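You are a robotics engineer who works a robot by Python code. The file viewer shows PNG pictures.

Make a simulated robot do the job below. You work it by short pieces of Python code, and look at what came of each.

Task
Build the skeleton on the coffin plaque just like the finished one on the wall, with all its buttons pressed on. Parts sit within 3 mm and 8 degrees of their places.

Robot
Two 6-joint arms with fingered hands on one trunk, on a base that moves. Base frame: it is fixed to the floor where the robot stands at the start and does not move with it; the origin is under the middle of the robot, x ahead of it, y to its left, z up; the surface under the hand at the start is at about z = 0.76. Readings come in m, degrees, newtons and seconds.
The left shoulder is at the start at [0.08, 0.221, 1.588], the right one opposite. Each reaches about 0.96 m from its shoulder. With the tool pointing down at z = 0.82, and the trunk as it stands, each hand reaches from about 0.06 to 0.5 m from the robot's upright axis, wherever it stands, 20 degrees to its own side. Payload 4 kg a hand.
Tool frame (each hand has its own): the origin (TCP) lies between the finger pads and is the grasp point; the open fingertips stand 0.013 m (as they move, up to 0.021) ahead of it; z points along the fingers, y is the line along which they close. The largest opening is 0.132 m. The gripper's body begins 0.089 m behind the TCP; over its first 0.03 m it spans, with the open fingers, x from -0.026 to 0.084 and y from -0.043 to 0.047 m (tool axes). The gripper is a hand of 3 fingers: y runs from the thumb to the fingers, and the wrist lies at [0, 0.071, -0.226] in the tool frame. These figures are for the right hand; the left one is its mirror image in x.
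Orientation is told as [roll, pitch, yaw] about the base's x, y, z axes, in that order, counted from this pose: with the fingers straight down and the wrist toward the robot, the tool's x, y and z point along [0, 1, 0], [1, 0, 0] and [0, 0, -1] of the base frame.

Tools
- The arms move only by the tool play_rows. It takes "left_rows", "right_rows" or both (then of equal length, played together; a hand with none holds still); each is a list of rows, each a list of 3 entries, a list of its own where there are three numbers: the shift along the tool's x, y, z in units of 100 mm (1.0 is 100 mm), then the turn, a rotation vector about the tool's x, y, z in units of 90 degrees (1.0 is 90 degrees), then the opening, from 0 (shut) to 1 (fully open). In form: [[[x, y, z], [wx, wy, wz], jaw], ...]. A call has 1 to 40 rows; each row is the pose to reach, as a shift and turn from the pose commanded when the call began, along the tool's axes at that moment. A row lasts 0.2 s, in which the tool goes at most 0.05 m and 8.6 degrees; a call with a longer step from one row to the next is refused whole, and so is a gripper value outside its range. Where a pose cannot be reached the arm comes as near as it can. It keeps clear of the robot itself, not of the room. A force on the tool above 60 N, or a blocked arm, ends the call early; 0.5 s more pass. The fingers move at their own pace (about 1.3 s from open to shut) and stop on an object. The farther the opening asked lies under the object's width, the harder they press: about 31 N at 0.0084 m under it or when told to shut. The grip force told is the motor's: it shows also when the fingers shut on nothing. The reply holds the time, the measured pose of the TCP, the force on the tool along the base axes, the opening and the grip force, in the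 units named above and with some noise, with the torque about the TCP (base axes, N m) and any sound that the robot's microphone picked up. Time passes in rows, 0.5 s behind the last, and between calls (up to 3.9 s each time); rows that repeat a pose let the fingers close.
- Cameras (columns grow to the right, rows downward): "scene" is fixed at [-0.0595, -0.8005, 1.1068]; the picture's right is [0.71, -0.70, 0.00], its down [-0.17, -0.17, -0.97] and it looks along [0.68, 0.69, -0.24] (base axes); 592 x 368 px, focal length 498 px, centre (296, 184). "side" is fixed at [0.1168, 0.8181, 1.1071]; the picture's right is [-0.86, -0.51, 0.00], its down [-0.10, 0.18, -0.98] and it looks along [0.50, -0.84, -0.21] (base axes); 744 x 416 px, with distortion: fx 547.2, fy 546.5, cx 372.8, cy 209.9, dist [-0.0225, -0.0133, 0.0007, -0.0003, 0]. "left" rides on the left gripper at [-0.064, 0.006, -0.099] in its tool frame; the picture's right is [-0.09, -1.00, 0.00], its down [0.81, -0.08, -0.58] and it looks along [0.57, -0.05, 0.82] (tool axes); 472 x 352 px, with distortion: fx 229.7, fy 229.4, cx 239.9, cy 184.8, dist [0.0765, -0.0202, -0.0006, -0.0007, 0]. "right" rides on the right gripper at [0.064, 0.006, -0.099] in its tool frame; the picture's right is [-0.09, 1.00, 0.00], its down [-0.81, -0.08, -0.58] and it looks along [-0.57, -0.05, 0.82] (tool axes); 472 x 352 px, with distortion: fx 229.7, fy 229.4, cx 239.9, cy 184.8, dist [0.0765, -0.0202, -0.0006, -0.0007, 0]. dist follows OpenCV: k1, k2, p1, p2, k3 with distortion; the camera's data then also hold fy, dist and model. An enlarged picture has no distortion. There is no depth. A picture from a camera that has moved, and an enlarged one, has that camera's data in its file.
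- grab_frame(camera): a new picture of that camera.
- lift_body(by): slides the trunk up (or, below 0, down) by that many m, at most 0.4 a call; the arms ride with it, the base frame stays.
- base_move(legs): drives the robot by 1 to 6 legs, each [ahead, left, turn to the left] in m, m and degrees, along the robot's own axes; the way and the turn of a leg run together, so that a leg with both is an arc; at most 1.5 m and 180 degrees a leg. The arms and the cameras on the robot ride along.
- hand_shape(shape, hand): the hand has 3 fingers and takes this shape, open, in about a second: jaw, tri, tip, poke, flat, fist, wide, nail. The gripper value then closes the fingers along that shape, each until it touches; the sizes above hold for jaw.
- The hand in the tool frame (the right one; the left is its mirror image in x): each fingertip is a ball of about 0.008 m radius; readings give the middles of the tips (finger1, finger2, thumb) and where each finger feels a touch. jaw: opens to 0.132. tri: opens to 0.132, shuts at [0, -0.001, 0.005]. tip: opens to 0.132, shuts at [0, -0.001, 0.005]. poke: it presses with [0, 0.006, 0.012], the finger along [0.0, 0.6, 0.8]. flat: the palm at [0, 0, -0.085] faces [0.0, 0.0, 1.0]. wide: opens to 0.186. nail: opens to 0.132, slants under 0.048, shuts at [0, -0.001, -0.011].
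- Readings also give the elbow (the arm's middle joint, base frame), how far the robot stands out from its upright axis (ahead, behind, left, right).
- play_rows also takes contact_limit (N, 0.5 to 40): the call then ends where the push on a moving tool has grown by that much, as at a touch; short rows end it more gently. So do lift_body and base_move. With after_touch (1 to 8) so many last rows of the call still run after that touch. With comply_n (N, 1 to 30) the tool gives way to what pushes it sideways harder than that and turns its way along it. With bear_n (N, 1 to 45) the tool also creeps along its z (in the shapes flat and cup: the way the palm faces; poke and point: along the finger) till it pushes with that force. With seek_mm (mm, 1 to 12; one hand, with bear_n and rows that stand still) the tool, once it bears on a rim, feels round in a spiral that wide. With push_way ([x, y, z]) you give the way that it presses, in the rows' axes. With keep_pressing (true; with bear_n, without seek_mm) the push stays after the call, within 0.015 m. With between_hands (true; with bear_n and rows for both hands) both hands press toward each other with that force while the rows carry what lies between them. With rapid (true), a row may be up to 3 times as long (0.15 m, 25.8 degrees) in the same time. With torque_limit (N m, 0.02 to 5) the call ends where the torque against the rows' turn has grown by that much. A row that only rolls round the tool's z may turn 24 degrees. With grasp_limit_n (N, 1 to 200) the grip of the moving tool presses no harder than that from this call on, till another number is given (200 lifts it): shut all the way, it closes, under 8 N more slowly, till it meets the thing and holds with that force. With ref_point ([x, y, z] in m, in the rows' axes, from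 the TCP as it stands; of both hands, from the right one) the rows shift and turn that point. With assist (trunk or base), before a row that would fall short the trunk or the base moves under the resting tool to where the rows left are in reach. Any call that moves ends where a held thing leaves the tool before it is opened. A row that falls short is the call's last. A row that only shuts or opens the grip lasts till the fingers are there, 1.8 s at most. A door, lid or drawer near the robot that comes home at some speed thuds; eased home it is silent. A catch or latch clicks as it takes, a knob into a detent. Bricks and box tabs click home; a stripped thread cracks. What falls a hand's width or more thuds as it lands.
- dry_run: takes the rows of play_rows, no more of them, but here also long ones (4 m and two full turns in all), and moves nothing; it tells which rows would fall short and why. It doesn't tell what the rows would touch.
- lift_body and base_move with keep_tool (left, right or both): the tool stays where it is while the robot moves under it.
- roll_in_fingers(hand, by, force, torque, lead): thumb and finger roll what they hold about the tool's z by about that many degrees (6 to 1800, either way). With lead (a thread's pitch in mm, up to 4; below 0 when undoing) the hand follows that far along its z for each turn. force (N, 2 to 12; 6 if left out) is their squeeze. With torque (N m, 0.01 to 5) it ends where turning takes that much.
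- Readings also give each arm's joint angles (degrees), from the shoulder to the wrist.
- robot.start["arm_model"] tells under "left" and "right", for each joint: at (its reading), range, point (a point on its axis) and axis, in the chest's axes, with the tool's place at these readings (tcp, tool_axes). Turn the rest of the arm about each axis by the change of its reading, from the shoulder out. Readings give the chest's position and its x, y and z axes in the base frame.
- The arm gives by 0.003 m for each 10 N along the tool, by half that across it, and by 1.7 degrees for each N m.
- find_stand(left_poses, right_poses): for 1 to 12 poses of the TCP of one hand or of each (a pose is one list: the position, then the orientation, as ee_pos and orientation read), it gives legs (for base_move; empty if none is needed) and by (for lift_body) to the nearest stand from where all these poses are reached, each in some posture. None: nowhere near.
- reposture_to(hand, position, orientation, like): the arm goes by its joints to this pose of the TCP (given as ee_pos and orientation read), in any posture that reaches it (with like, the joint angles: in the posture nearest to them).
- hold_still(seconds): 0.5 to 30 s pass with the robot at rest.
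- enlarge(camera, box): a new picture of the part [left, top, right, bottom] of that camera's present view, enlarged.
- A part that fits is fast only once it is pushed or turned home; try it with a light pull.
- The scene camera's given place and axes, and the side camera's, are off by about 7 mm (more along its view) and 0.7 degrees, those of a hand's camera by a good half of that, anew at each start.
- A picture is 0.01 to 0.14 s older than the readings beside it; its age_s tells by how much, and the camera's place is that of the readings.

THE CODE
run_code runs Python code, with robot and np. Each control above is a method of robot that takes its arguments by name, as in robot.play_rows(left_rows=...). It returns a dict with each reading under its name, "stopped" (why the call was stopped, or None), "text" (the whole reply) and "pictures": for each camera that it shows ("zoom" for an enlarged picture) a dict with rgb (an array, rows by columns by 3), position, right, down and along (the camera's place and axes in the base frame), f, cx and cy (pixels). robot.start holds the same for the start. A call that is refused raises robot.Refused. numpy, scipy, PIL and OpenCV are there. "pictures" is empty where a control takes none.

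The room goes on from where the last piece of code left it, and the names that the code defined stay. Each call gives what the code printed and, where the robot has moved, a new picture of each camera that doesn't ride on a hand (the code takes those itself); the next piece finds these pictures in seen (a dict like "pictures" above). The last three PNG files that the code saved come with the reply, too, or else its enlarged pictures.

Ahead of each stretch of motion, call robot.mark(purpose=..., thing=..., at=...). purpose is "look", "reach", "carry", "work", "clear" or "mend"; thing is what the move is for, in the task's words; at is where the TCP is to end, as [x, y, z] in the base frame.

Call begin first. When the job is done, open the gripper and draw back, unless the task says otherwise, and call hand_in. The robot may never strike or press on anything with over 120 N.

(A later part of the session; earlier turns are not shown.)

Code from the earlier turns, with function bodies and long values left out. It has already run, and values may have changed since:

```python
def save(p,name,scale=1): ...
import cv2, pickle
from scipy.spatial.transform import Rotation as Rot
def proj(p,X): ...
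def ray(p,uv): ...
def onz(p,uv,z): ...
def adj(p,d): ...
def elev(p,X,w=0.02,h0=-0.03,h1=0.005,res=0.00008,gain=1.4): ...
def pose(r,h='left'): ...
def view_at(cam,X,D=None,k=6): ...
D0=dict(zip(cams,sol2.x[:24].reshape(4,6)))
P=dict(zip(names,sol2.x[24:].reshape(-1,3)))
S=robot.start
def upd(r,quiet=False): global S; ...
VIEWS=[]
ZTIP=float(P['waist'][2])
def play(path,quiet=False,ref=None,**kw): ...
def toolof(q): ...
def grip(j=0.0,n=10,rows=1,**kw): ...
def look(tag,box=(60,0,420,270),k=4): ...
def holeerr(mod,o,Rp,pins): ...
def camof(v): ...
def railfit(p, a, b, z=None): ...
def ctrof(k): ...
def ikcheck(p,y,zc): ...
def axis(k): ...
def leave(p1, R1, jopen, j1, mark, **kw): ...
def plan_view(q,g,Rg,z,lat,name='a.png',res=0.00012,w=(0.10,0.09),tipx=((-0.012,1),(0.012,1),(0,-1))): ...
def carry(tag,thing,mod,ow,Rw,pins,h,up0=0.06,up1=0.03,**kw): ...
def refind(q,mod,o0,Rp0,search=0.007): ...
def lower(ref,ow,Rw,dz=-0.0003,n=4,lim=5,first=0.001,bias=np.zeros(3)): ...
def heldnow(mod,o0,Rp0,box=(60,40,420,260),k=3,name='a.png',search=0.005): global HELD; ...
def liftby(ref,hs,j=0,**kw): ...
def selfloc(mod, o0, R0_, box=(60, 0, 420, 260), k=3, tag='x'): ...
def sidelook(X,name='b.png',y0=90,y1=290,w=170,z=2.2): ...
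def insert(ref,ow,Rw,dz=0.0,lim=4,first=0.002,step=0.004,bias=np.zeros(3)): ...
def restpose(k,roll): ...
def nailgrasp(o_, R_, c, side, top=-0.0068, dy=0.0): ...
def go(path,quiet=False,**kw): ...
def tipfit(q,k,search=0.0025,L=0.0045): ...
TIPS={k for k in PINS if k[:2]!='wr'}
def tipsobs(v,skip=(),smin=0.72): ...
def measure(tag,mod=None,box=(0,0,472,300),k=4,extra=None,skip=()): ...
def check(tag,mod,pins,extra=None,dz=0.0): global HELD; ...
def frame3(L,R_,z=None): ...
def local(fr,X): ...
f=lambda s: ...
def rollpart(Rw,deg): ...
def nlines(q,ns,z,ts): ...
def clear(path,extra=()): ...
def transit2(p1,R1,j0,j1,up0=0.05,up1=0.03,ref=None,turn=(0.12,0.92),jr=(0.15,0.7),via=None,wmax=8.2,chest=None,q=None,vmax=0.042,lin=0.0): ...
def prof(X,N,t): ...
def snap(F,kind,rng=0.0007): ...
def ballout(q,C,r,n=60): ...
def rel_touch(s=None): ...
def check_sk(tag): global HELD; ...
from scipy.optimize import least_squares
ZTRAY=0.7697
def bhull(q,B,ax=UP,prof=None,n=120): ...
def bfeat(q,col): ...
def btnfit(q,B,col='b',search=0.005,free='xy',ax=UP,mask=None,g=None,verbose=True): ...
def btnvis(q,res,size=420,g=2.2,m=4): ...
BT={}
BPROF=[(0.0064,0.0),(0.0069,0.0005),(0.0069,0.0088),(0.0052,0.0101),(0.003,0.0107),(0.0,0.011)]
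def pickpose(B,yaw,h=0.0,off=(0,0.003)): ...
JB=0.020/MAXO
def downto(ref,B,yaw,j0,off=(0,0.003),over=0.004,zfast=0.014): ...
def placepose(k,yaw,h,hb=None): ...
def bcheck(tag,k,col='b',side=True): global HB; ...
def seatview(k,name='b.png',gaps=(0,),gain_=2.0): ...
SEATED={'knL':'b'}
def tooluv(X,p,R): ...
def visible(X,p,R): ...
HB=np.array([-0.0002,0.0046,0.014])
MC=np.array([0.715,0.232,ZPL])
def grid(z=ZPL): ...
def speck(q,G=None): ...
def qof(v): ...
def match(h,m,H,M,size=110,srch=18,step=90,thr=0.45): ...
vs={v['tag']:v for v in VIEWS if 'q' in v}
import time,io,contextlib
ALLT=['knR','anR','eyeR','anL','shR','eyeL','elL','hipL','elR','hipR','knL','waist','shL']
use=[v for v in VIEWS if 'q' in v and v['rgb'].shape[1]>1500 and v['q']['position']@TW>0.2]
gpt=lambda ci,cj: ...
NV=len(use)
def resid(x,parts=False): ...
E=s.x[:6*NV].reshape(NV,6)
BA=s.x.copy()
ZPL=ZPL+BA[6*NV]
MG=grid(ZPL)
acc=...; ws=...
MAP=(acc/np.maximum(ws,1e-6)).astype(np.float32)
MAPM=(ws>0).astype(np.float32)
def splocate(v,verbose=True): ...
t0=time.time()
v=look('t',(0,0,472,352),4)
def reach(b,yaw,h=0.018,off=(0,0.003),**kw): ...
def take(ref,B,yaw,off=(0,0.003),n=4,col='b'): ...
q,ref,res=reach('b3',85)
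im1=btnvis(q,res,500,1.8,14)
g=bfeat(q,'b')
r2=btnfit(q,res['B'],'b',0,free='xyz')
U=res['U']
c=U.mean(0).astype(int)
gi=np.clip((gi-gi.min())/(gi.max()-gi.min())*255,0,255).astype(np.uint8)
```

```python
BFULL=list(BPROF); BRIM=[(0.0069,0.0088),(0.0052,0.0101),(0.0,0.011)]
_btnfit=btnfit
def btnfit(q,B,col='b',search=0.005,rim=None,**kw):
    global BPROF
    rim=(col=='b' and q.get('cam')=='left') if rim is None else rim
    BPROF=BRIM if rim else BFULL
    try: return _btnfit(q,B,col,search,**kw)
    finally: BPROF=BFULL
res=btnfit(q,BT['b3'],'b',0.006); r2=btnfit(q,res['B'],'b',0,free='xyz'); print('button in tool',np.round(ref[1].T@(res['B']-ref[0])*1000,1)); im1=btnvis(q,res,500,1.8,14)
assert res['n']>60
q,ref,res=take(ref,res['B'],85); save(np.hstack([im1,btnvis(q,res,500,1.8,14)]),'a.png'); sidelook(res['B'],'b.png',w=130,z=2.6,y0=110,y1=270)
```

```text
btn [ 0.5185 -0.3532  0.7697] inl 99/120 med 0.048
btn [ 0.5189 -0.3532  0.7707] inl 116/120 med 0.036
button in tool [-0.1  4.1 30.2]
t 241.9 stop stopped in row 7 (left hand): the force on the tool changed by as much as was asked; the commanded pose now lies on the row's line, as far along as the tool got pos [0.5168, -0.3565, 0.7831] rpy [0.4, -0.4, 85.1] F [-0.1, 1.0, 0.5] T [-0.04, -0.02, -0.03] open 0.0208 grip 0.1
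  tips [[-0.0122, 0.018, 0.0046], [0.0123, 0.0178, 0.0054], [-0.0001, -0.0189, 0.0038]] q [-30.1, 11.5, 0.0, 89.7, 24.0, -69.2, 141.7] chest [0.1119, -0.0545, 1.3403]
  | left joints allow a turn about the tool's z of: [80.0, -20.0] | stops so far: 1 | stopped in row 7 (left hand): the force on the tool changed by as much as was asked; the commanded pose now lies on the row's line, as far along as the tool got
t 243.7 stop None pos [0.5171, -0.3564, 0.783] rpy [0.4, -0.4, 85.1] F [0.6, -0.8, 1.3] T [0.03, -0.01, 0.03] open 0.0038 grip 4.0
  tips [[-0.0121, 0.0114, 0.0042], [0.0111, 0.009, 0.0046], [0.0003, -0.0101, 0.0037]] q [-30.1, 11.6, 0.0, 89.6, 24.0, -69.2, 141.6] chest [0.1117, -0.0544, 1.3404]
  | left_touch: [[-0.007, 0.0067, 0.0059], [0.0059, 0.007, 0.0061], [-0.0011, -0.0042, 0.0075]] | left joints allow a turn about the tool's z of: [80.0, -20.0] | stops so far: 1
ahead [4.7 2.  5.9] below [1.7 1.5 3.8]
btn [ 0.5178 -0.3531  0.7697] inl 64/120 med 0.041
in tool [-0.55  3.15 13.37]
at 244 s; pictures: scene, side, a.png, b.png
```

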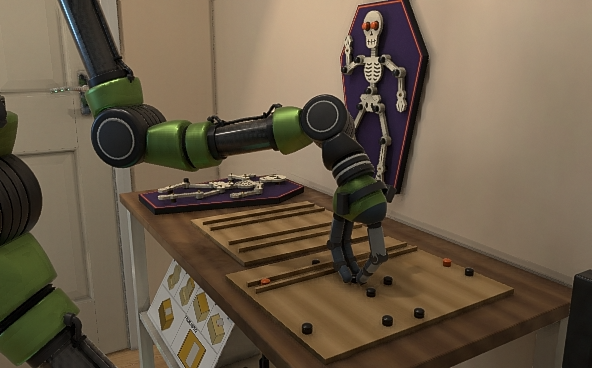

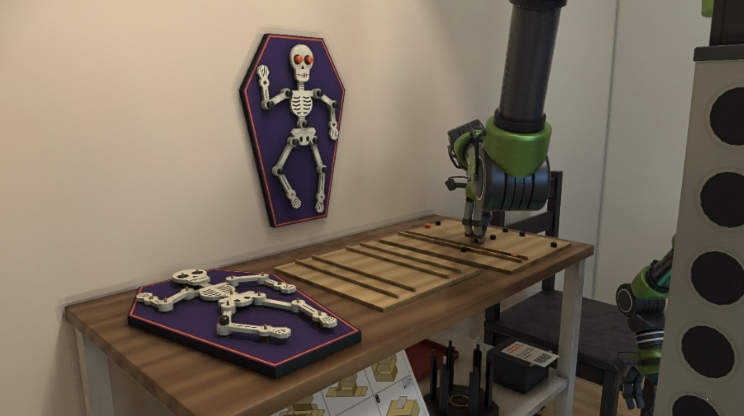

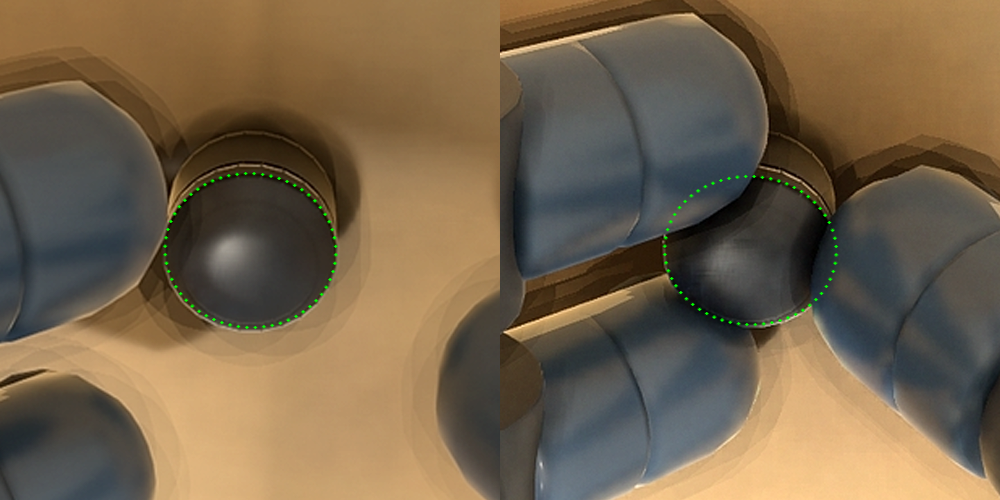

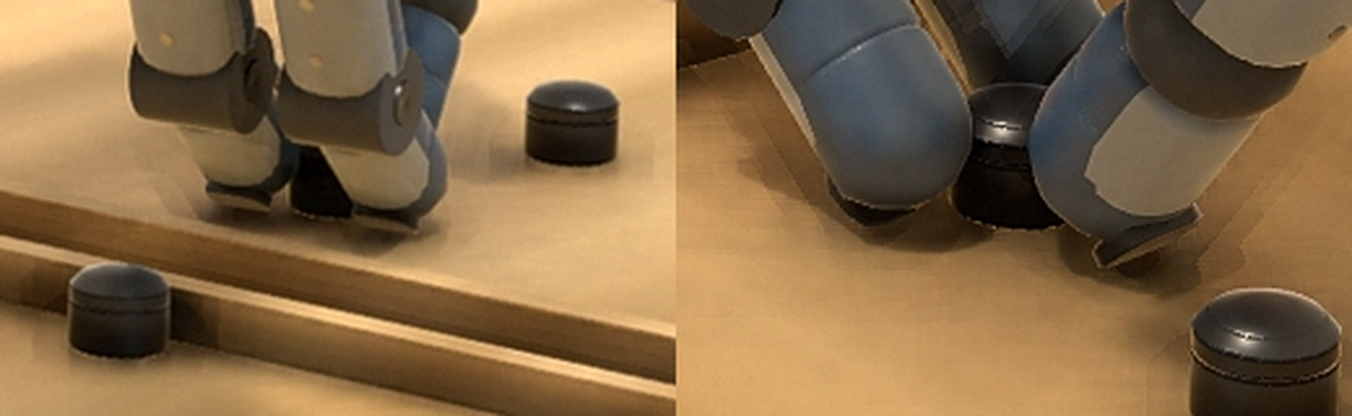

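```python
def rimnow(tag='r',col='b',z=0.014,search=0.003):
    v=look(tag,(177,117,295,205),4); q=adj(v,D0['left']); rf=toolof(q); res=btnfit(q,rf[0]+rf[1]@np.r_[HB[:2],z],col,search,ax=-rf[1][:,2],verbose=False)
    x=rf[1].T@(res['B']-rf[0]); print('t',S['t'],'rim in tool at z=%.0f:'%(z*1000),np.round(x[:2]*1000,2),'n',res['n']); return q,res,x
for tg in ('b1g','b1l','b1p','b1q'):
    vv=[x for x in VIEWS if x['tag']==tg][-1]; qq=adj(vv,D0['left']); rf=toolof(qq); r_=btnfit(qq,rf[0]+rf[1]@HB,'b',0.003,ax=-rf[1][:,2],verbose=False); print(tg,vv['S']['t'],np.round(rf[1].T@(r_['B']-rf[0])*1000,2),r_['n'])
q,res,x=rimnow(); im1=btnvis(q,res,500,2.2,10)
k='elL'; YP=125
robot.mark(purpose='carry',thing='black button',at=placepose(k,YP,-0.0057)[0].tolist())
r=liftby(ref,[0.002,0.006,0.011]); rel_touch()
q,res,x=rimnow(); save(np.hstack([im1,btnvis(q,res,500,2.2,10)]),'a.png'); sidelook(res['B'],'b.png',w=130,z=2.6,y0=110,y1=270)
```

```text
b1g 224.9 [ 1.3   4.27 13.99] 44
b1l 226.3 [ 1.21  4.57 14.  ] 42
b1p 231.4 [-0.07  4.43 14.  ] 32
b1q 233.5 [-0.11  4.67 14.  ] 41
t 243.7 rim in tool at z=14: [-0.15  3.14] n 61
t 244.8 stop None pos [0.5185, -0.3556, 0.7951] rpy [0.3, -0.3, 85.1] F [-0.2, 0.0, 0.8] T [0.01, 0.01, -0.03] open 0.0033 grip 2.8
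  tips [[-0.0121, 0.0114, 0.0042], [0.0127, 0.0095, 0.0051], [0.0003, -0.0101, 0.0037]] q [-30.0, 11.8, 0.0, 91.1, 23.8, -70.8, 142.3] chest [0.1118, -0.0545, 1.3404]
  | left_touch: [[-0.0073, 0.0066, 0.0056], [0.0063, 0.0069, 0.0058], [-0.0002, -0.0038, 0.0068]] | left joints allow a turn about the tool's z of: [80.0, -20.0] | stops so far: 1
ahead [4.8 2.6 6.3] below [1.4 0.7 3.1]
t 244.8 rim in tool at z=14: [-0.34  3.15] n 43
at 245 s; pictures: scene, side, a.png, b.png
```

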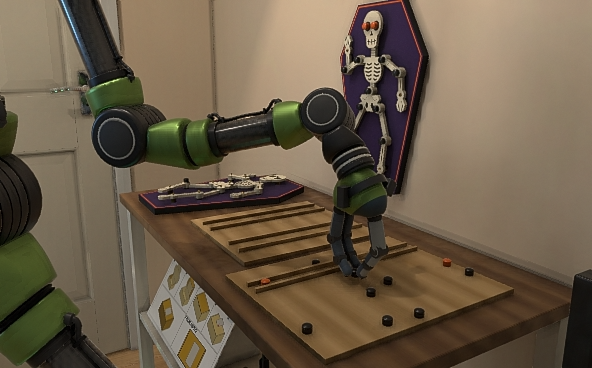

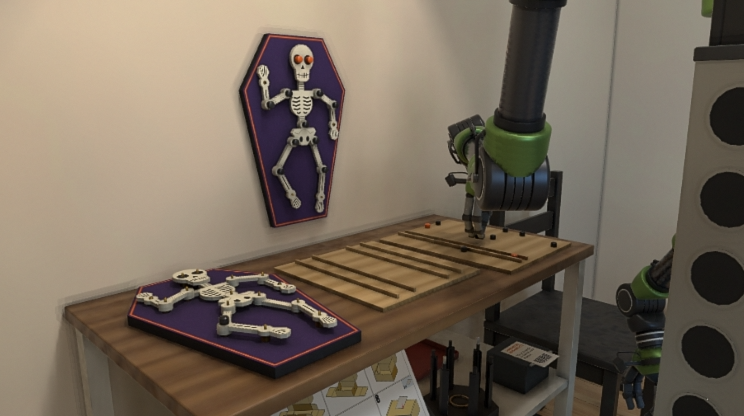

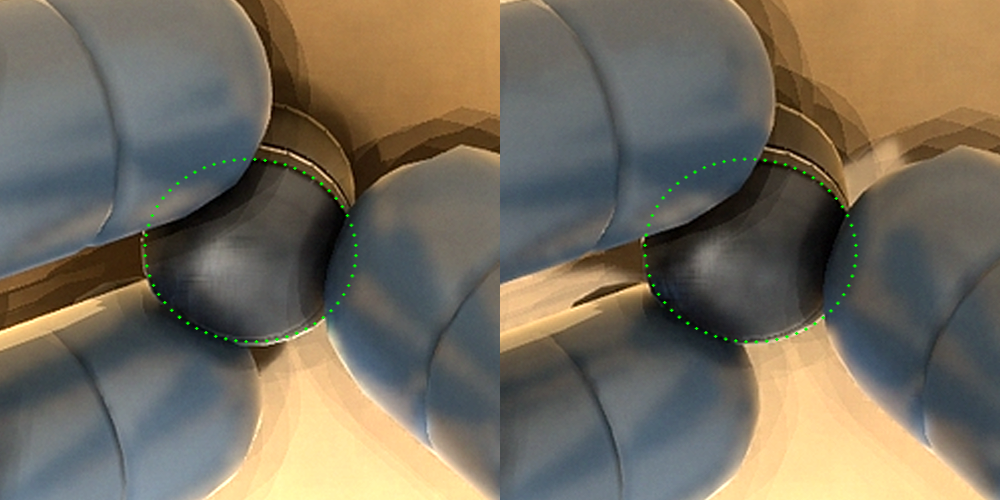

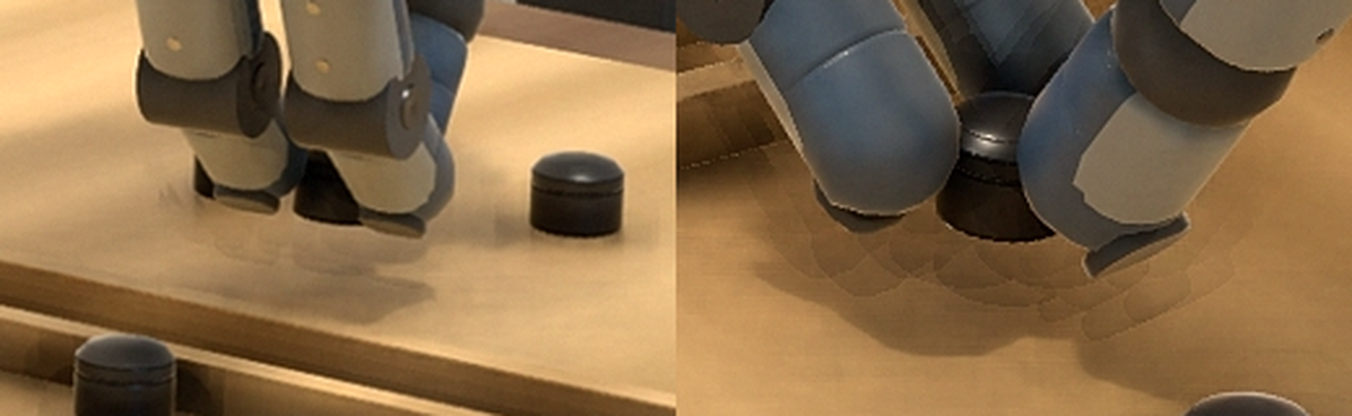

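```python
r=upd(robot.hold_still(seconds=1.0)); rel_touch()
q,res,x=rimnow(); save(btnvis(q,res,500,2.2,10),'a.png')
```

```text
t 245.8 stop None pos [0.5181, -0.3557, 0.7948] rpy [0.2, -0.3, 85.2] F [-0.8, 0.1, -0.4] T [-0.02, -0.01, 0.0] open 0.0033 grip 3.4
  tips [[-0.0121, 0.0114, 0.0042], [0.0127, 0.0095, 0.0051], [0.0003, -0.0101, 0.0037]] q [-30.1, 11.8, 0.0, 91.1, 23.8, -70.7, 142.4] chest [0.1118, -0.0545, 1.3404]
  | left_mean force: [-0.03, 0.13, -0.1] | left_touch: [[-0.0073, 0.0069, 0.006], [0.0057, 0.0071, 0.0055], [0.0002, -0.0036, 0.0069]] | right_mean force: [-0.07, 0.15, 0.33] | stops so far: 1
ahead [4.5 2.4 6.5] below [1.8 0.4 3.2]
t 245.8 rim in tool at z=14: [-0.33  3.15] n 42
at 246 s; pictures: scene, side, a.png
```

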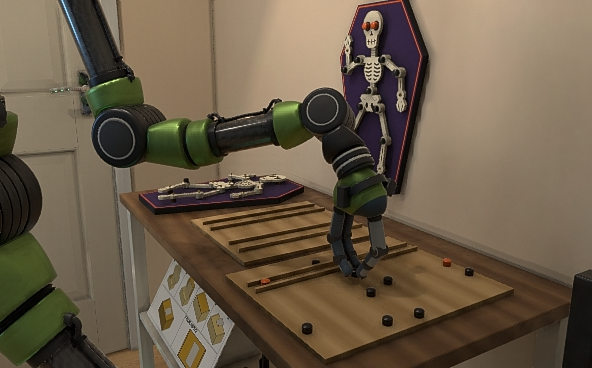

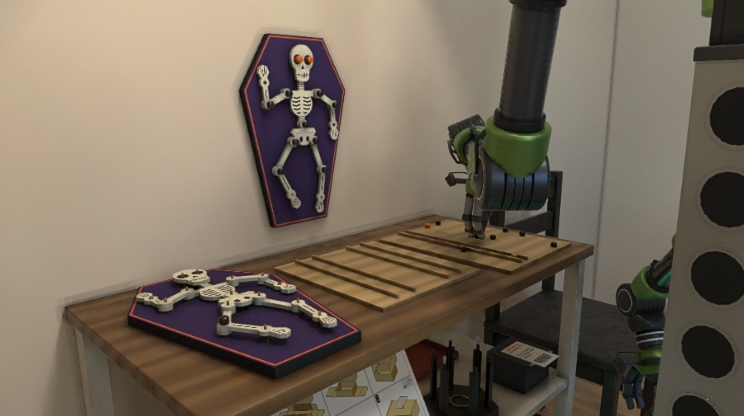

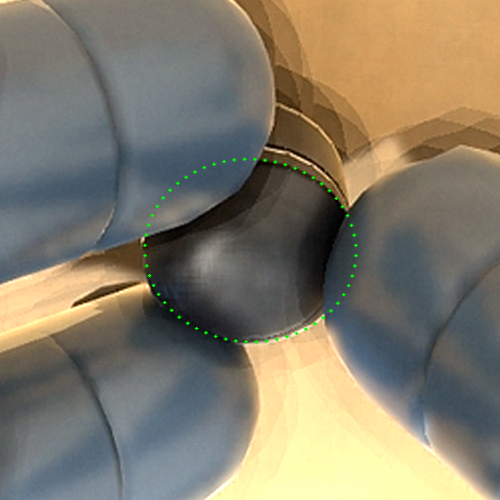

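```python
def bring(k,yaw,col='b',h=0.007,**kw):
    global HB
    p1,R1=placepose(k,yaw,h); path=transit2(p1,R1,0,0,**dict(dict(up0=0.055,up1=0.028),**kw)); clear(path)
    robot.mark(purpose='carry',thing='orange button' if col=='o' else 'black button',at=placepose(k,yaw,-0.0057)[0].tolist())
    r=go(path); rel_touch(); assert r['stopped'] is None,r['stopped']
    return aim(k,col)
def aim(k,col='b'):
    v=look(k+'_h',(0,0,472,352),4); q,n=splocate(v); ref=toolof(q); pt,Rt=ref
    res=btnfit(q,pt+Rt@HB,col,0.0015,ax=-Rt[:,2],verbose=False); new=Rt.T@(res['B']-pt)
    print('rim in tool',np.round(new*1000,2),'n',res['n'],'expected',np.round(HB*1000,2),'pin in tool',np.round(Rt.T@(np.r_[P[k][:2],ZTIP]-pt)*1000,2))
    return q,ref,res,new,n
HB=np.array([-0.0003,0.00315,0.0141])
q,ref,res,new,n=bring(k,YP)
def aimview(q,res,k,name='a.png'):
    ims=[btnvis(q,res,457,1.6,10)]
    for cam in ('side','scene'):
        qv=view_at(cam,P[k]); Xc=np.r_[P[k][:2],0.7961]; im=elev(qv,Xc,w=0.032,h0=-0.004,h1=0.028,res=0.00007,gain=2.0)
        U,N,X=bhull(qv,res['B']); d=Xc-qv['position']; d[2]=0; d/=np.linalg.norm(d); rr=np.array([d[1],-d[0],0])
        D_=ray(qv,U); T_=((Xc-qv['position'])@d)/(D_@d); G=qv['position']+D_*T_[:,None]-Xc
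        for g in G[::2]: cv2.circle(im,(int((g@rr+0.016)/0.00007),int((0.028-g[2])/0.00007)),1,(0,255,0),-1)
        ims.append(im[:457])
    im=np.hstack(ims)
    if name: save(im,name)
    return im
aimview(q,res,k)
```

```text
wall gap 115 mm at row 10 low z [791, 825, 832, 834, 834, 833, 824] lean [0, 0, 0, 0, 0, 0, 0]
rows 21 ikerr 0.0000 margins [ 50.  65.  30. 124.  13.  29.] maxstep [6. 4. 6. 2. 4. 3.] end [ 57.  24.  79.  40. -96. 103.]
t 251.1 stop None pos [0.787, 0.3015, 0.8192] rpy [0.0, 0.2, 124.7] F [-0.2, 0.1, -0.5] T [0.04, -0.01, 0.02] open 0.003 grip 2.8
  tips [[-0.0115, 0.0095, 0.0049], [0.0126, 0.0087, 0.0052], [0.0003, -0.0101, 0.0037]] q [57.6, 23.5, 0.0, 78.5, 40.2, -95.6, 102.1] chest [0.1132, -0.0527, 1.3407]
  | left_touch: [[-0.0075, 0.0055, 0.0064], [0.005, 0.0064, 0.0063], [-0.0005, -0.0025, 0.008]] | left joints allow a turn about the tool's z of: [30.0, -70.0] | stops so far: 1
ahead [4.  2.3 7.6] below [1.5 1.1 4.3]
speckle n 64 med mm 0.006 dpos [ 0.66 -0.6   0.63] drot [-0.06 -0.04 -0.02]
rim in tool [-1.39  3.4  14.1 ] n 27 expected [-0.3   3.15 14.1 ] pin in tool [ 0.71  7.15 16.98]
at 251 s; pictures: scene, side, a.png
```

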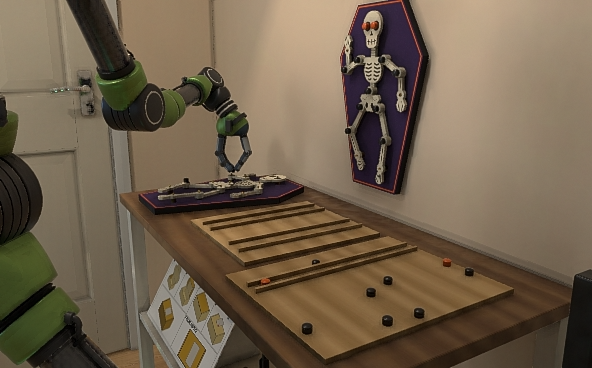

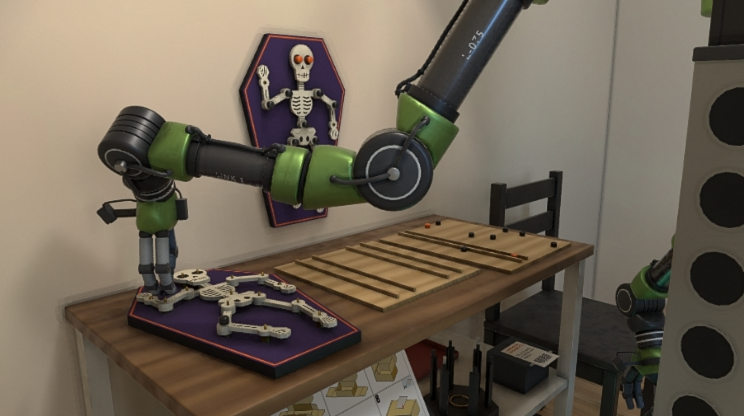

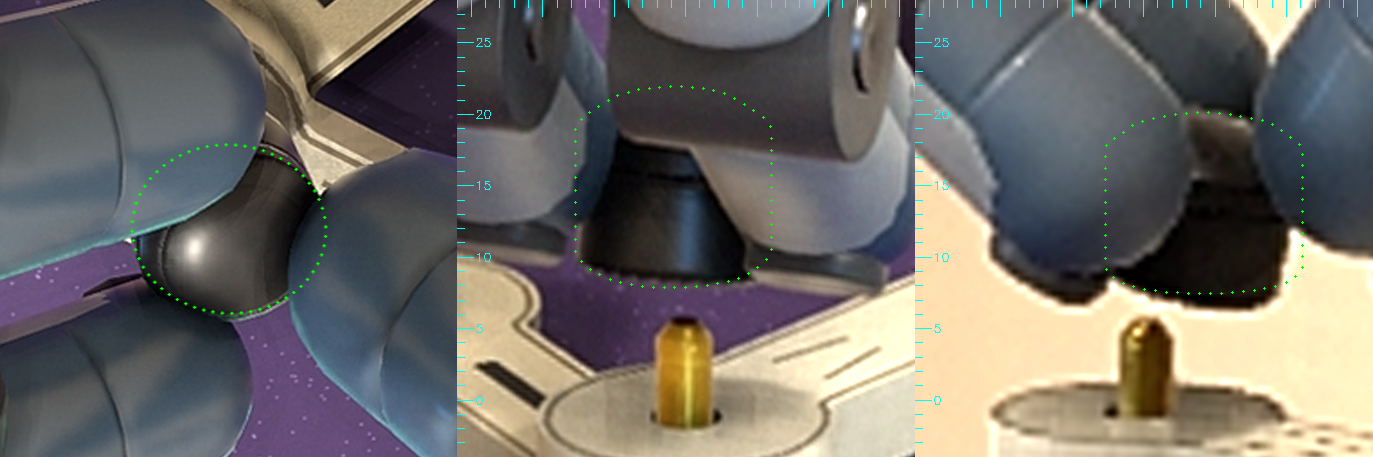

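```python
def press(k,ref,hb,lean=(0,0),lim=6,n=None,zend=0.8065,R=None):
    # hb: button's foot in the tool; lean: foot minus grip-level centre (tool x, y)
    p0,Rr=ref; R=Rr if R is None else R; tip=np.r_[P[k][:2],ZTIP]; pa=tip-Rr@np.asarray(hb); dl=Rr@np.r_[lean,0]
    z1=max(p0[2]-0.002,min(p0[2],pa[2]+0.002)); zs=[z1]+list(np.linspace(z1,zend,max(3,int(np.ceil((z1-zend)/0.0026)))+1)[1:])
    path=[(np.r_[(pa+dl*np.clip((pa[2]-0.001-z)/0.004,0,1))[:2],z],R,0) for z in zs]
    if np.linalg.norm((pa-p0)[:2])>0.0015 and z1-pa[2]<0.004: path=[(np.r_[(0.75*pa+0.25*p0)[:2],p0[2]],R,0)]+path
    robot.mark(purpose='work',thing='button, pressed onto its pin',at=np.r_[pa[:2],0.8098].tolist())
    kw={} if n is None else dict(grasp_limit_n=n)
    r=play(path,ref=(p0,R),contact_limit=lim,**kw); rel_touch(); print('HEARD',r.get('heard')); return r
r=press(k,ref,(-0.0009,0.0042,0.0148),lean=(0,0.001))
seatview(k)
```

```text
t 252.7 stop None pos [0.7854, 0.304, 0.8115] rpy [0.0, 0.3, 124.7] F [0.1, -0.9, 3.2] T [-0.04, 0.0, -0.01] open 0.0027 grip 3.6
  tips [[-0.0115, 0.0095, 0.0049], [0.0126, 0.0087, 0.0052], [0.0003, -0.0101, 0.0037]] q [58.0, 23.3, 0.0, 77.2, 40.2, -94.7, 100.8] chest [0.1129, -0.0531, 1.3407]
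  | left_touch: [[-0.0061, 0.0059, 0.0056], [0.0063, 0.0076, 0.006], [0.001, -0.004, 0.0059]] | left joints allow a turn about the tool's z of: [40.0, -70.0] | heard: snap | stops so far: 1
ahead [3.6 1.1 6.1] below [0.7 0.8 2.2]
HEARD snap
at 253 s; pictures: scene, side, b.png
```

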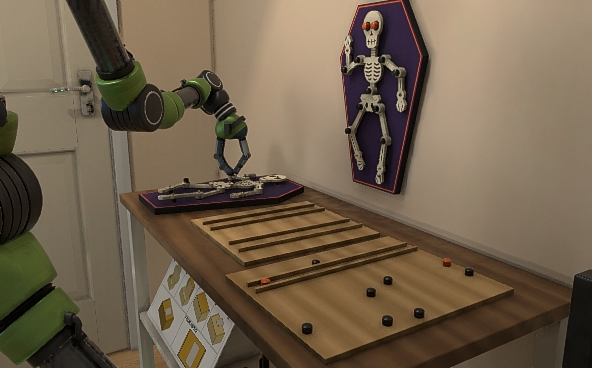

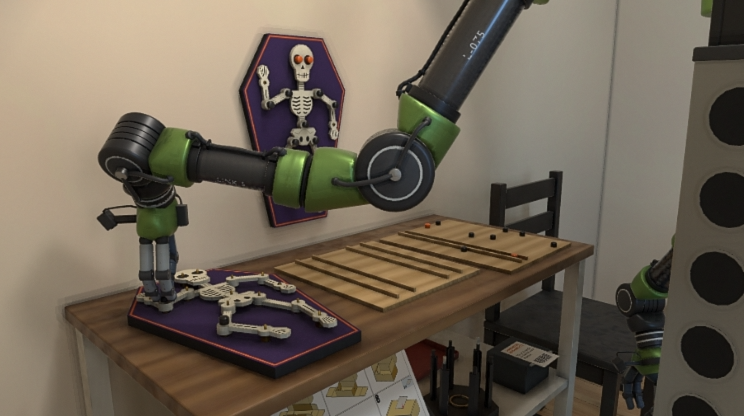

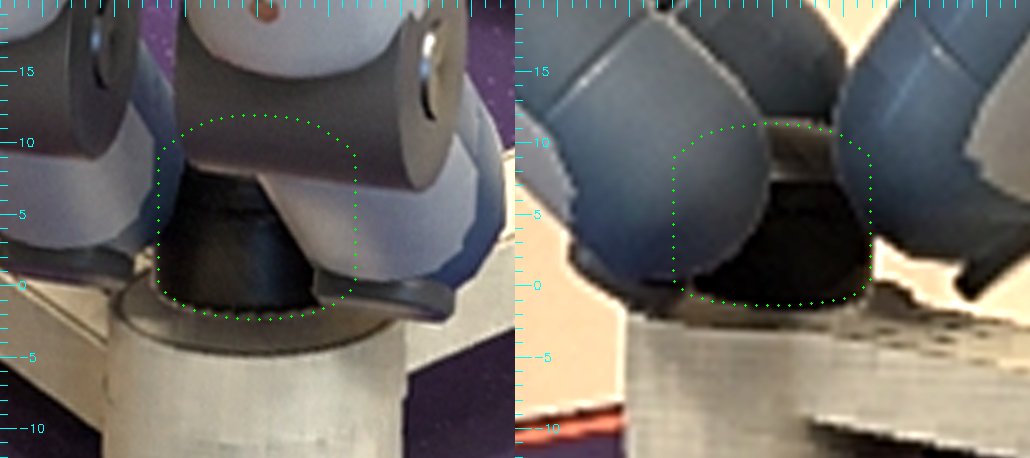

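```python
SEATED[k]='b'; TIPS.discard(k)
def cycle(b,yaw,k,yp,n=3,off=(0,0.003),rk={},bk={}):
    global HB
    col=b[0]; q,ref,res=reach(b,yaw,off=off,**rk); im1=btnvis(q,res,457,1.8,12)
    if res['n']<60 or np.linalg.norm(res['B']-BT[b])>0.004: save(im1,'a.png'); raise Exception('weak fit')
    q,ref,res=take(ref,res['B'],yaw,off=off,n=n,col=col); im2=btnvis(q,res,457,1.8,12); save(np.hstack([im1,im2]),'c.png')
    c=S.get('left_touch'); c=list(c.values()) if isinstance(c,dict) else c
    x=ref[1].T@(res['B']-ref[0])
    if c is None or any(t is None or isinstance(t,str) for t in c) or S['left_grasp_force']<1.2 or abs(x[0])>0.002 or abs(x[1]-0.0035)>0.002: raise Exception('doubtful grip')
    HB=np.array([np.clip(x[0]+0.55*(0.014-x[2]),-0.0008,0.0008),x[1],0.0142])
    q,ref,res,new,m=bring(k,yp,col,h=0.010,**bk); aimview(q,res,k); return q,ref,res,new
k='shL'
q,ref,res,new=cycle('b4',85,k,120)
```

```text
wall gap 98 mm at row 10 low z [799, 828, 835, 836, 836, 834, 827, 794] lean [0, 0, 0, 0, 0, 0, 0, 0]
rows 23 ikerr 0.0000 margins [ 49.  68.  33. 124.  15.  29.] maxstep [6. 3. 6. 2. 3. 3.] end [-29.  20.  81.  25. -70. 141.]
btn [ 0.5496 -0.3929  0.7697] inl 103/120 med 0.034
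hover [ 0.5506 -0.396   0.7955] button in tool [ 1.3  2.8 25.9]
t 260.3 stop None pos [0.5492, -0.3954, 0.7828] rpy [0.0, 0.4, 85.3] F [-1.1, -0.4, 1.7] T [0.01, 0.0, 0.0] open 0.0195 grip 0.0
  tips [[-0.0121, 0.0177, 0.0046], [0.0115, 0.018, 0.0047], [0.0, -0.0188, 0.0041]] q [-29.3, 19.1, 0.0, 79.0, 25.2, -65.9, 139.4] chest [0.1121, -0.055, 1.3414]
  | left_touch: [-, [0.0112, 0.017, 0.0144], [0.0002, -0.0198, 0.0148]] | left joints allow a turn about the tool's z of: [120.0, -20.0] | stops so far: 1
t 261.2 stop None pos [0.5496, -0.3953, 0.785] rpy [-0.1, 0.6, 85.5] F [-0.3, -0.7, 3.9] T [-0.05, 0.01, 0.02] open 0.0018 grip 1.0
  tips [[-0.0116, 0.0095, 0.0062], [0.0122, 0.0102, 0.0066], [-0.0007, -0.0127, 0.0053]] q [-29.2, 19.1, 0.0, 79.0, 25.3, -65.9, 139.3] chest [0.112, -0.055, 1.3414]
  | left_touch: [[-0.0049, 0.0059, 0.0066], [0.0082, 0.007, 0.0103], [0.0001, -0.009, 0.0119]] | left joints allow a turn about the tool's z of: [120.0, -20.0] | stops so far: 1
ahead [3.6 3.2 3.7] below [0.4 3.7 6.6]
btn [ 0.5488 -0.3943  0.7697] inl 53/120 med 0.074
in tool [ 0.81  2.47 14.74]
Traceback (most recent call last):
  File "code140", line 14, in <module>
    q,ref,res,new=cycle('b4',85,k,120)
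                  ~~~~~^^^^^^^^^^^^^^^
  File "code140", line 10, in cycle
    if c is None or any(t is None or isinstance(t,str) for t in c) or S['left_grasp_force']<1.2 or abs(x[0])>0.002 or abs(x[1]-0.0035)>0.002: raise Exception('doubtful grip')
                                                                                                                                              ^^^^^^^^^^^^^^^^^^^^^^^^^^^^^^^^
Exception: doubtful grip
at 261 s; pictures: scene, side, c.png
```

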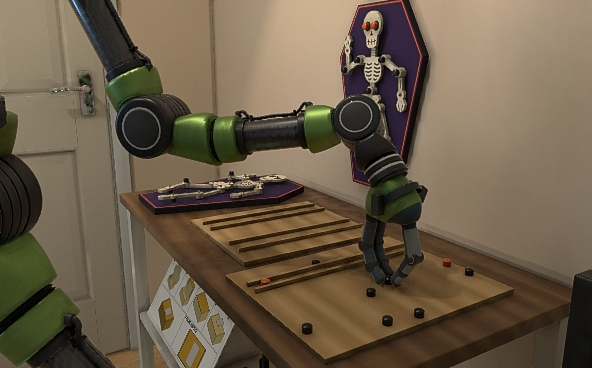

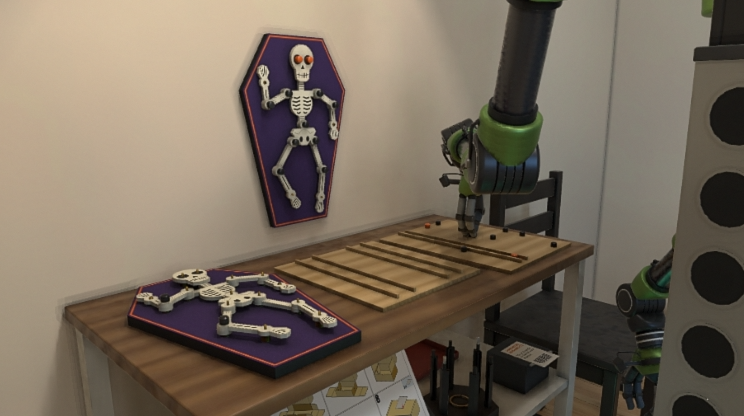

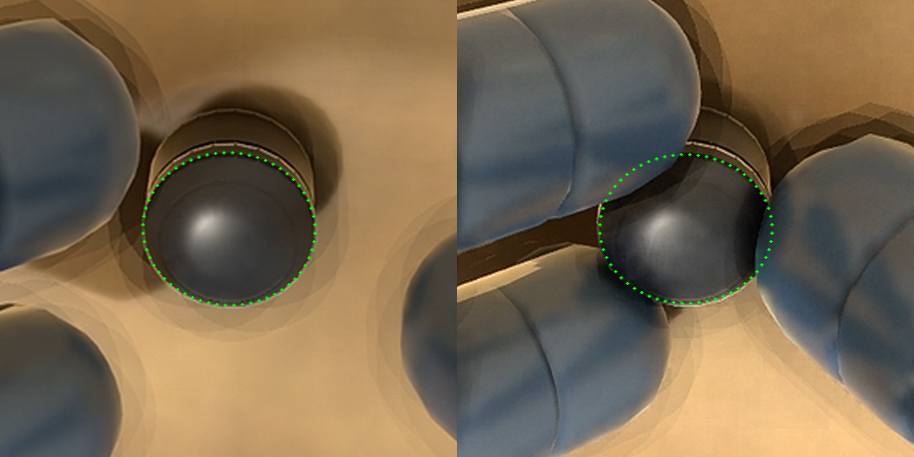

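```python
pp=pose(S); r=liftby(pp,[0.0008,0.0008,0.0008],grasp_limit_n=4); rel_touch()
q,res,x=rimnow(); save(btnvis(q,res,500,2.2,10),'a.png'); sidelook(res['B'],'b.png',w=130,z=2.6,y0=110,y1=270)
```

```text
t 261.9 stop None pos [0.5511, -0.3947, 0.7838] rpy [-0.1, 0.3, 85.2] F [0.2, 0.2, 2.0] T [-0.02, 0.03, 0.01] open 0.0021 grip 3.8
  tips [[-0.0116, 0.0086, 0.0057], [0.0122, 0.0102, 0.0066], [-0.0008, -0.0101, 0.0034]] q [-29.2, 19.0, 0.0, 79.1, 25.1, -66.1, 139.4] chest [0.1122, -0.055, 1.3413]
  | left_mean force: [0.24, -0.32, 1.37] | left_touch: [[-0.0071, 0.0062, 0.0073], [0.0061, 0.0055, 0.0071], [-0.0001, -0.0047, 0.0057]] | right_mean force: [0.44, -0.33, -0.29] | left joints allow a turn about the tool's z of: [110.0, -20.0] | stops so far: 1
ahead [2.4 4.7 5.4] below [1.6 0.5 2.3]
t 261.9 rim in tool at z=14: [0.49 2.94] n 53
at 262 s; pictures: scene, side, a.png, b.png
```

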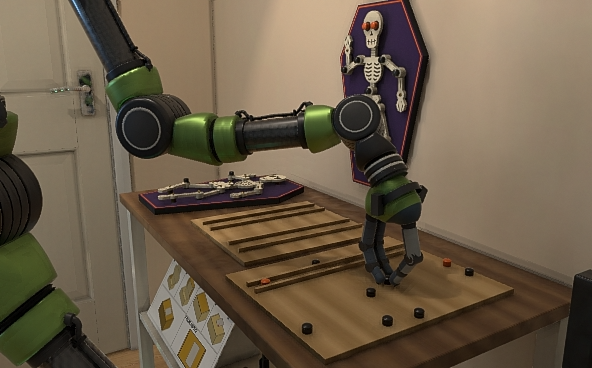

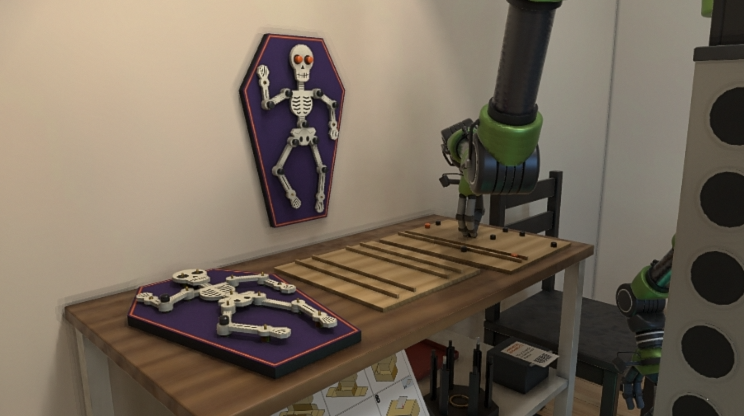

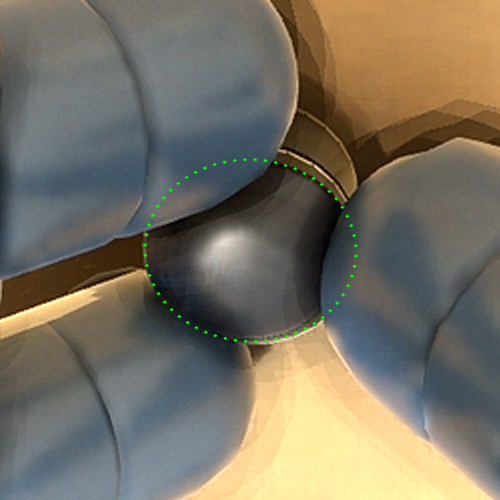

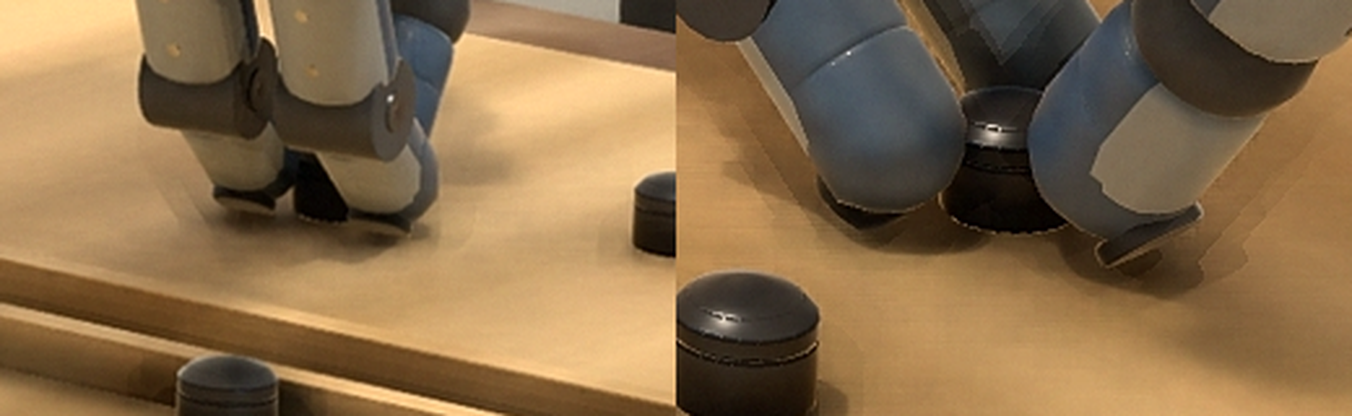

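```python
HB=np.array([0.0004,0.003,0.0142])
q,ref,res,new,m=bring(k,120,'b',h=0.010); aimview(q,res,k); seatview('elL')
```

```text
wall gap 79 mm at row 11 low z [780, 825, 833, 837, 837, 836, 828] lean [0, 0, 0, 0, 0, 0, 0]
rows 21 ikerr 0.0000 margins [ 55.  70.  36. 124.  14.  31.] maxstep [6. 3. 6. 2. 4. 3.] end [ 52.  23.  81.  40. -97. 104.]
t 267.6 stop None pos [0.7952, 0.2501, 0.8255] rpy [0.0, -0.1, 119.6] F [0.6, -0.3, 0.0] T [0.02, -0.02, 0.01] open 0.0013 grip 4.2
  tips [[-0.0117, 0.0083, 0.0056], [0.012, 0.0079, 0.0053], [-0.0003, -0.0111, 0.0045]] q [52.2, 21.9, 0.0, 82.2, 40.0, -96.9, 103.5] chest [0.1126, -0.0527, 1.3404]
  | left_touch: [[-0.006, 0.0044, 0.0057], [0.0057, 0.0056, 0.0056], [0.0008, -0.004, 0.0066]] | left joints allow a turn about the tool's z of: [30.0, -70.0] | stops so far: 1
ahead [3.9 2.3 7.1] below [0.1 0.3 2.1]
speckle n 72 med mm 0.007 dpos [ 1.03 -0.4   0.44] drot [-0.06  0.    0.06]
rim in tool [-0.28  2.48 14.2 ] n 31 expected [ 0.4  3.  14.2] pin in tool [-2.24  5.64 23.98]
at 268 s; pictures: scene, side, a.png, b.png
```

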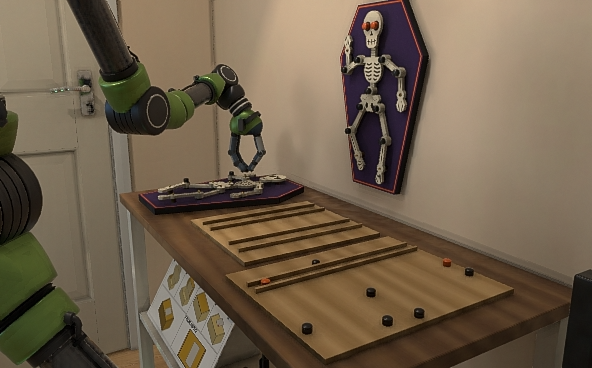

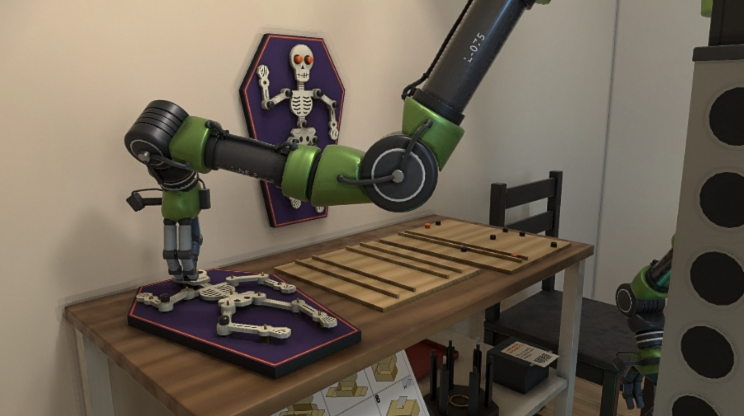

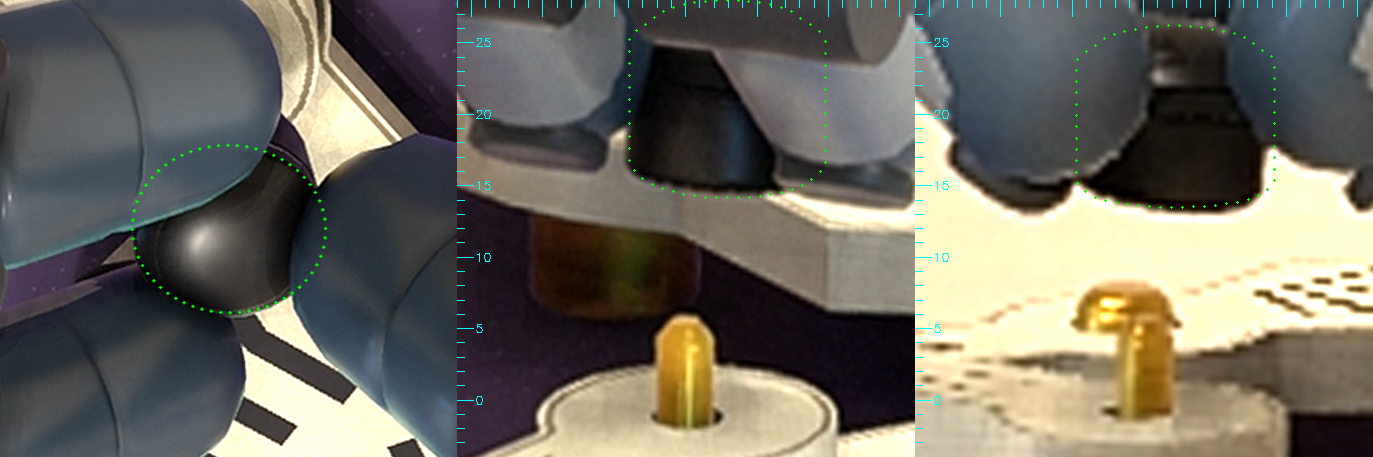

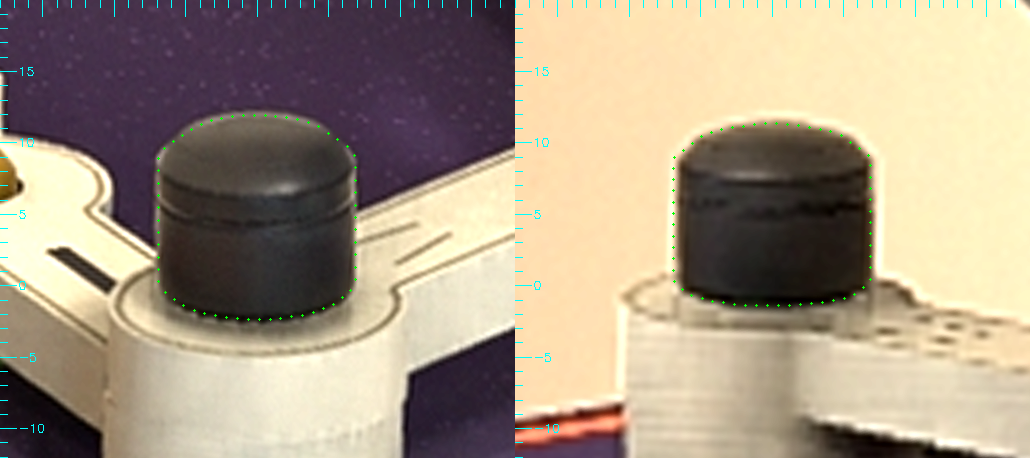

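```python
def take(ref,B,yaw,off=(0,0.003),n=4,col='b'):
    p1,R1=pickpose(B,yaw,0,off); p1[2]=0.7833; p0,Rr=ref; h0=p0[2]-p1[2]
    hs=[h0-0.002]+list(np.linspace(h0-0.002,0.003,max(2,int(np.ceil((h0-0.005)/0.0048))+1))[1:])+[0.0005,-0.0012,-0.003]
    r=play([(p1+[0,0,x],R1,JB) for x in hs],ref=ref,contact_limit=2.5,grasp_limit_n=n)
    r=grip(0.0,n,bear_n=2); rel_touch()
    if S['left_grasp_force']<2.5: r=liftby(pose(S),[0.0008,0.0008,0.0008],grasp_limit_n=n); rel_touch()
    v=look('g',(177,117,295,205),4); q=adj(v,D0['left']); ref=toolof(q); res=btnfit(q,np.r_[(ref[0]+ref[1]@np.array([0,0.003,0.014]))[:2],ZTRAY],col,0.003); print('in tool',np.round(ref[1].T@(res['B']-ref[0])*1000,2))
    return q,ref,res
def done(k,r,col='b'):
    if r.get('heard')!='snap': seatview(k); raise Exception('no snap')
    SEATED[k]=col; TIPS.discard(k)
r=press(k,ref,(-0.0004,0.003,0.0142),lean=(0,0.0004)); done(k,r); kprev=k
k='shR'
q,ref,res,new=cycle('b5',82,k,118,n=4); seatview(kprev)
```

```text
t 269.5 stop None pos [0.7955, 0.254, 0.8095] rpy [-0.1, 0.0, 119.6] F [2.7, -1.9, 4.3] T [0.02, -0.02, 0.02] open 0.0015 grip 3.7
  tips [[-0.0117, 0.0083, 0.0056], [0.012, 0.0079, 0.0053], [-0.0003, -0.0111, 0.0045]] q [52.7, 21.8, 0.0, 79.2, 40.0, -94.9, 101.2] chest [0.1121, -0.0531, 1.3405]
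  | left_touch: [[-0.0063, 0.0051, 0.0049], [0.0064, 0.0053, 0.0068], [0.0006, -0.0041, 0.0045]] | left joints allow a turn about the tool's z of: [40.0, -70.0] | heard: snap | stops so far: 1
ahead [3.2 2.6 7. ] below [-0.7  1.5  0. ]
HEARD snap
wall gap 98 mm at row 0 low z [797, 827, 833, 835, 834, 831, 821, 787] lean [0, 0, 0, 0, 0, 0, 0, 0]
rows 22 ikerr 0.0000 margins [ 55.  66.  32. 124.  15.  27.] maxstep [6. 4. 6. 2. 3. 3.] end [-34.  18.  85.  23. -70. 143.]
btn [ 0.4985 -0.3986  0.7697] inl 117/120 med 0.052
hover [ 0.5032 -0.4025  0.7981] button in tool [ 5.   3.3 28.4]
t 277.1 stop stopped in row 7 (left hand): the force on the tool changed by as much as was asked; the commanded pose now lies on the row's line, as far along as the tool got pos [0.497, -0.4017, 0.783] rpy [-0.2, -0.1, 81.9] F [0.0, -0.6, 1.9] T [-0.04, 0.01, -0.01] open 0.0207 grip 0.1
  tips [[-0.012, 0.0181, 0.0045], [0.0122, 0.0184, 0.005], [0.0, -0.0188, 0.0046]] q [-34.6, 16.3, 0.0, 83.0, 23.5, -66.7, 141.9] chest [0.1116, -0.0541, 1.3417]
  | left_touch: [-, -, [0.0022, -0.0204, 0.0142]] | left joints allow a turn about the tool's z of: [100.0, -20.0] | stops so far: 1 | stopped in row 7 (left hand): the force on the tool changed by as much as was asked; the commanded pose now lies on the row's line, as far along as the tool got
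t 278.6 stop None pos [0.4968, -0.4016, 0.784] rpy [-0.1, -0.2, 81.8] F [-0.6, -0.8, 2.5] T [-0.01, 0.02, -0.01] open 0.0035 grip 3.0
  tips [[-0.0122, 0.0093, 0.0058], [0.0112, 0.0102, 0.0043], [0.0003, -0.0112, 0.0038]] q [-34.7, 16.4, 0.0, 83.0, 23.5, -66.6, 141.9] chest [0.1114, -0.0541, 1.3418]
  | left_touch: [[-0.0065, 0.0058, 0.0062], [0.0061, 0.0058, 0.0073], [0.0003, -0.006, 0.0067]] | left joints allow a turn about the tool's z of: [100.0, -20.0] | stops so far: 1
ahead [3.5 4.4 5.2] below [0.4 3.  2.9]
btn [ 0.4964 -0.3997  0.7697] inl 44/120 med 0.090
in tool [ 1.15  2.33 14.63]
wall gap 90 mm at row 11 low z [781, 826, 835, 837, 837, 832, 812] lean [0, 0, 0, 0, 0, 0, 0]
rows 19 ikerr 0.0000 margins [ 63.  68.  33. 125.  16.  28.] maxstep [6. 3. 6. 2. 4. 3.] end [ 44.  16.  91.  39. -96. 111.]
t 283.7 stop None pos [0.7735, 0.173, 0.8245] rpy [-0.1, 0.1, 118.2] F [0.1, 0.3, 0.1] T [-0.01, 0.01, 0.02] open 0.0014 grip 2.4
  tips [[-0.0119, 0.0055, 0.0041], [0.0112, 0.0102, 0.0043], [-0.0005, -0.0095, 0.0044]] q [44.8, 14.9, 0.0, 91.9, 39.2, -95.3, 109.7] chest [0.1135, -0.0529, 1.3414]
  | left_touch: [[-0.0071, 0.0043, 0.0123], [0.0062, 0.005, 0.0063], [0.0, -0.0021, 0.0057]] | left joints allow a turn about the tool's z of: [30.0, -60.0] | stops so far: 1
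ahead [1.2 5.2 7.4] below [8.2 2.  1.3]
speckle n 72 med mm 0.006 dpos [ 1.49 -0.42  0.5 ] drot [-0.09  0.02  0.05]
rim in tool [-0.72  3.77 14.21] n 22 expected [ 0.8   2.33 14.2 ] pin in tool [-0.05  0.81 21.73]
at 284 s; pictures: scene, side, c.png, a.png, b.png
```

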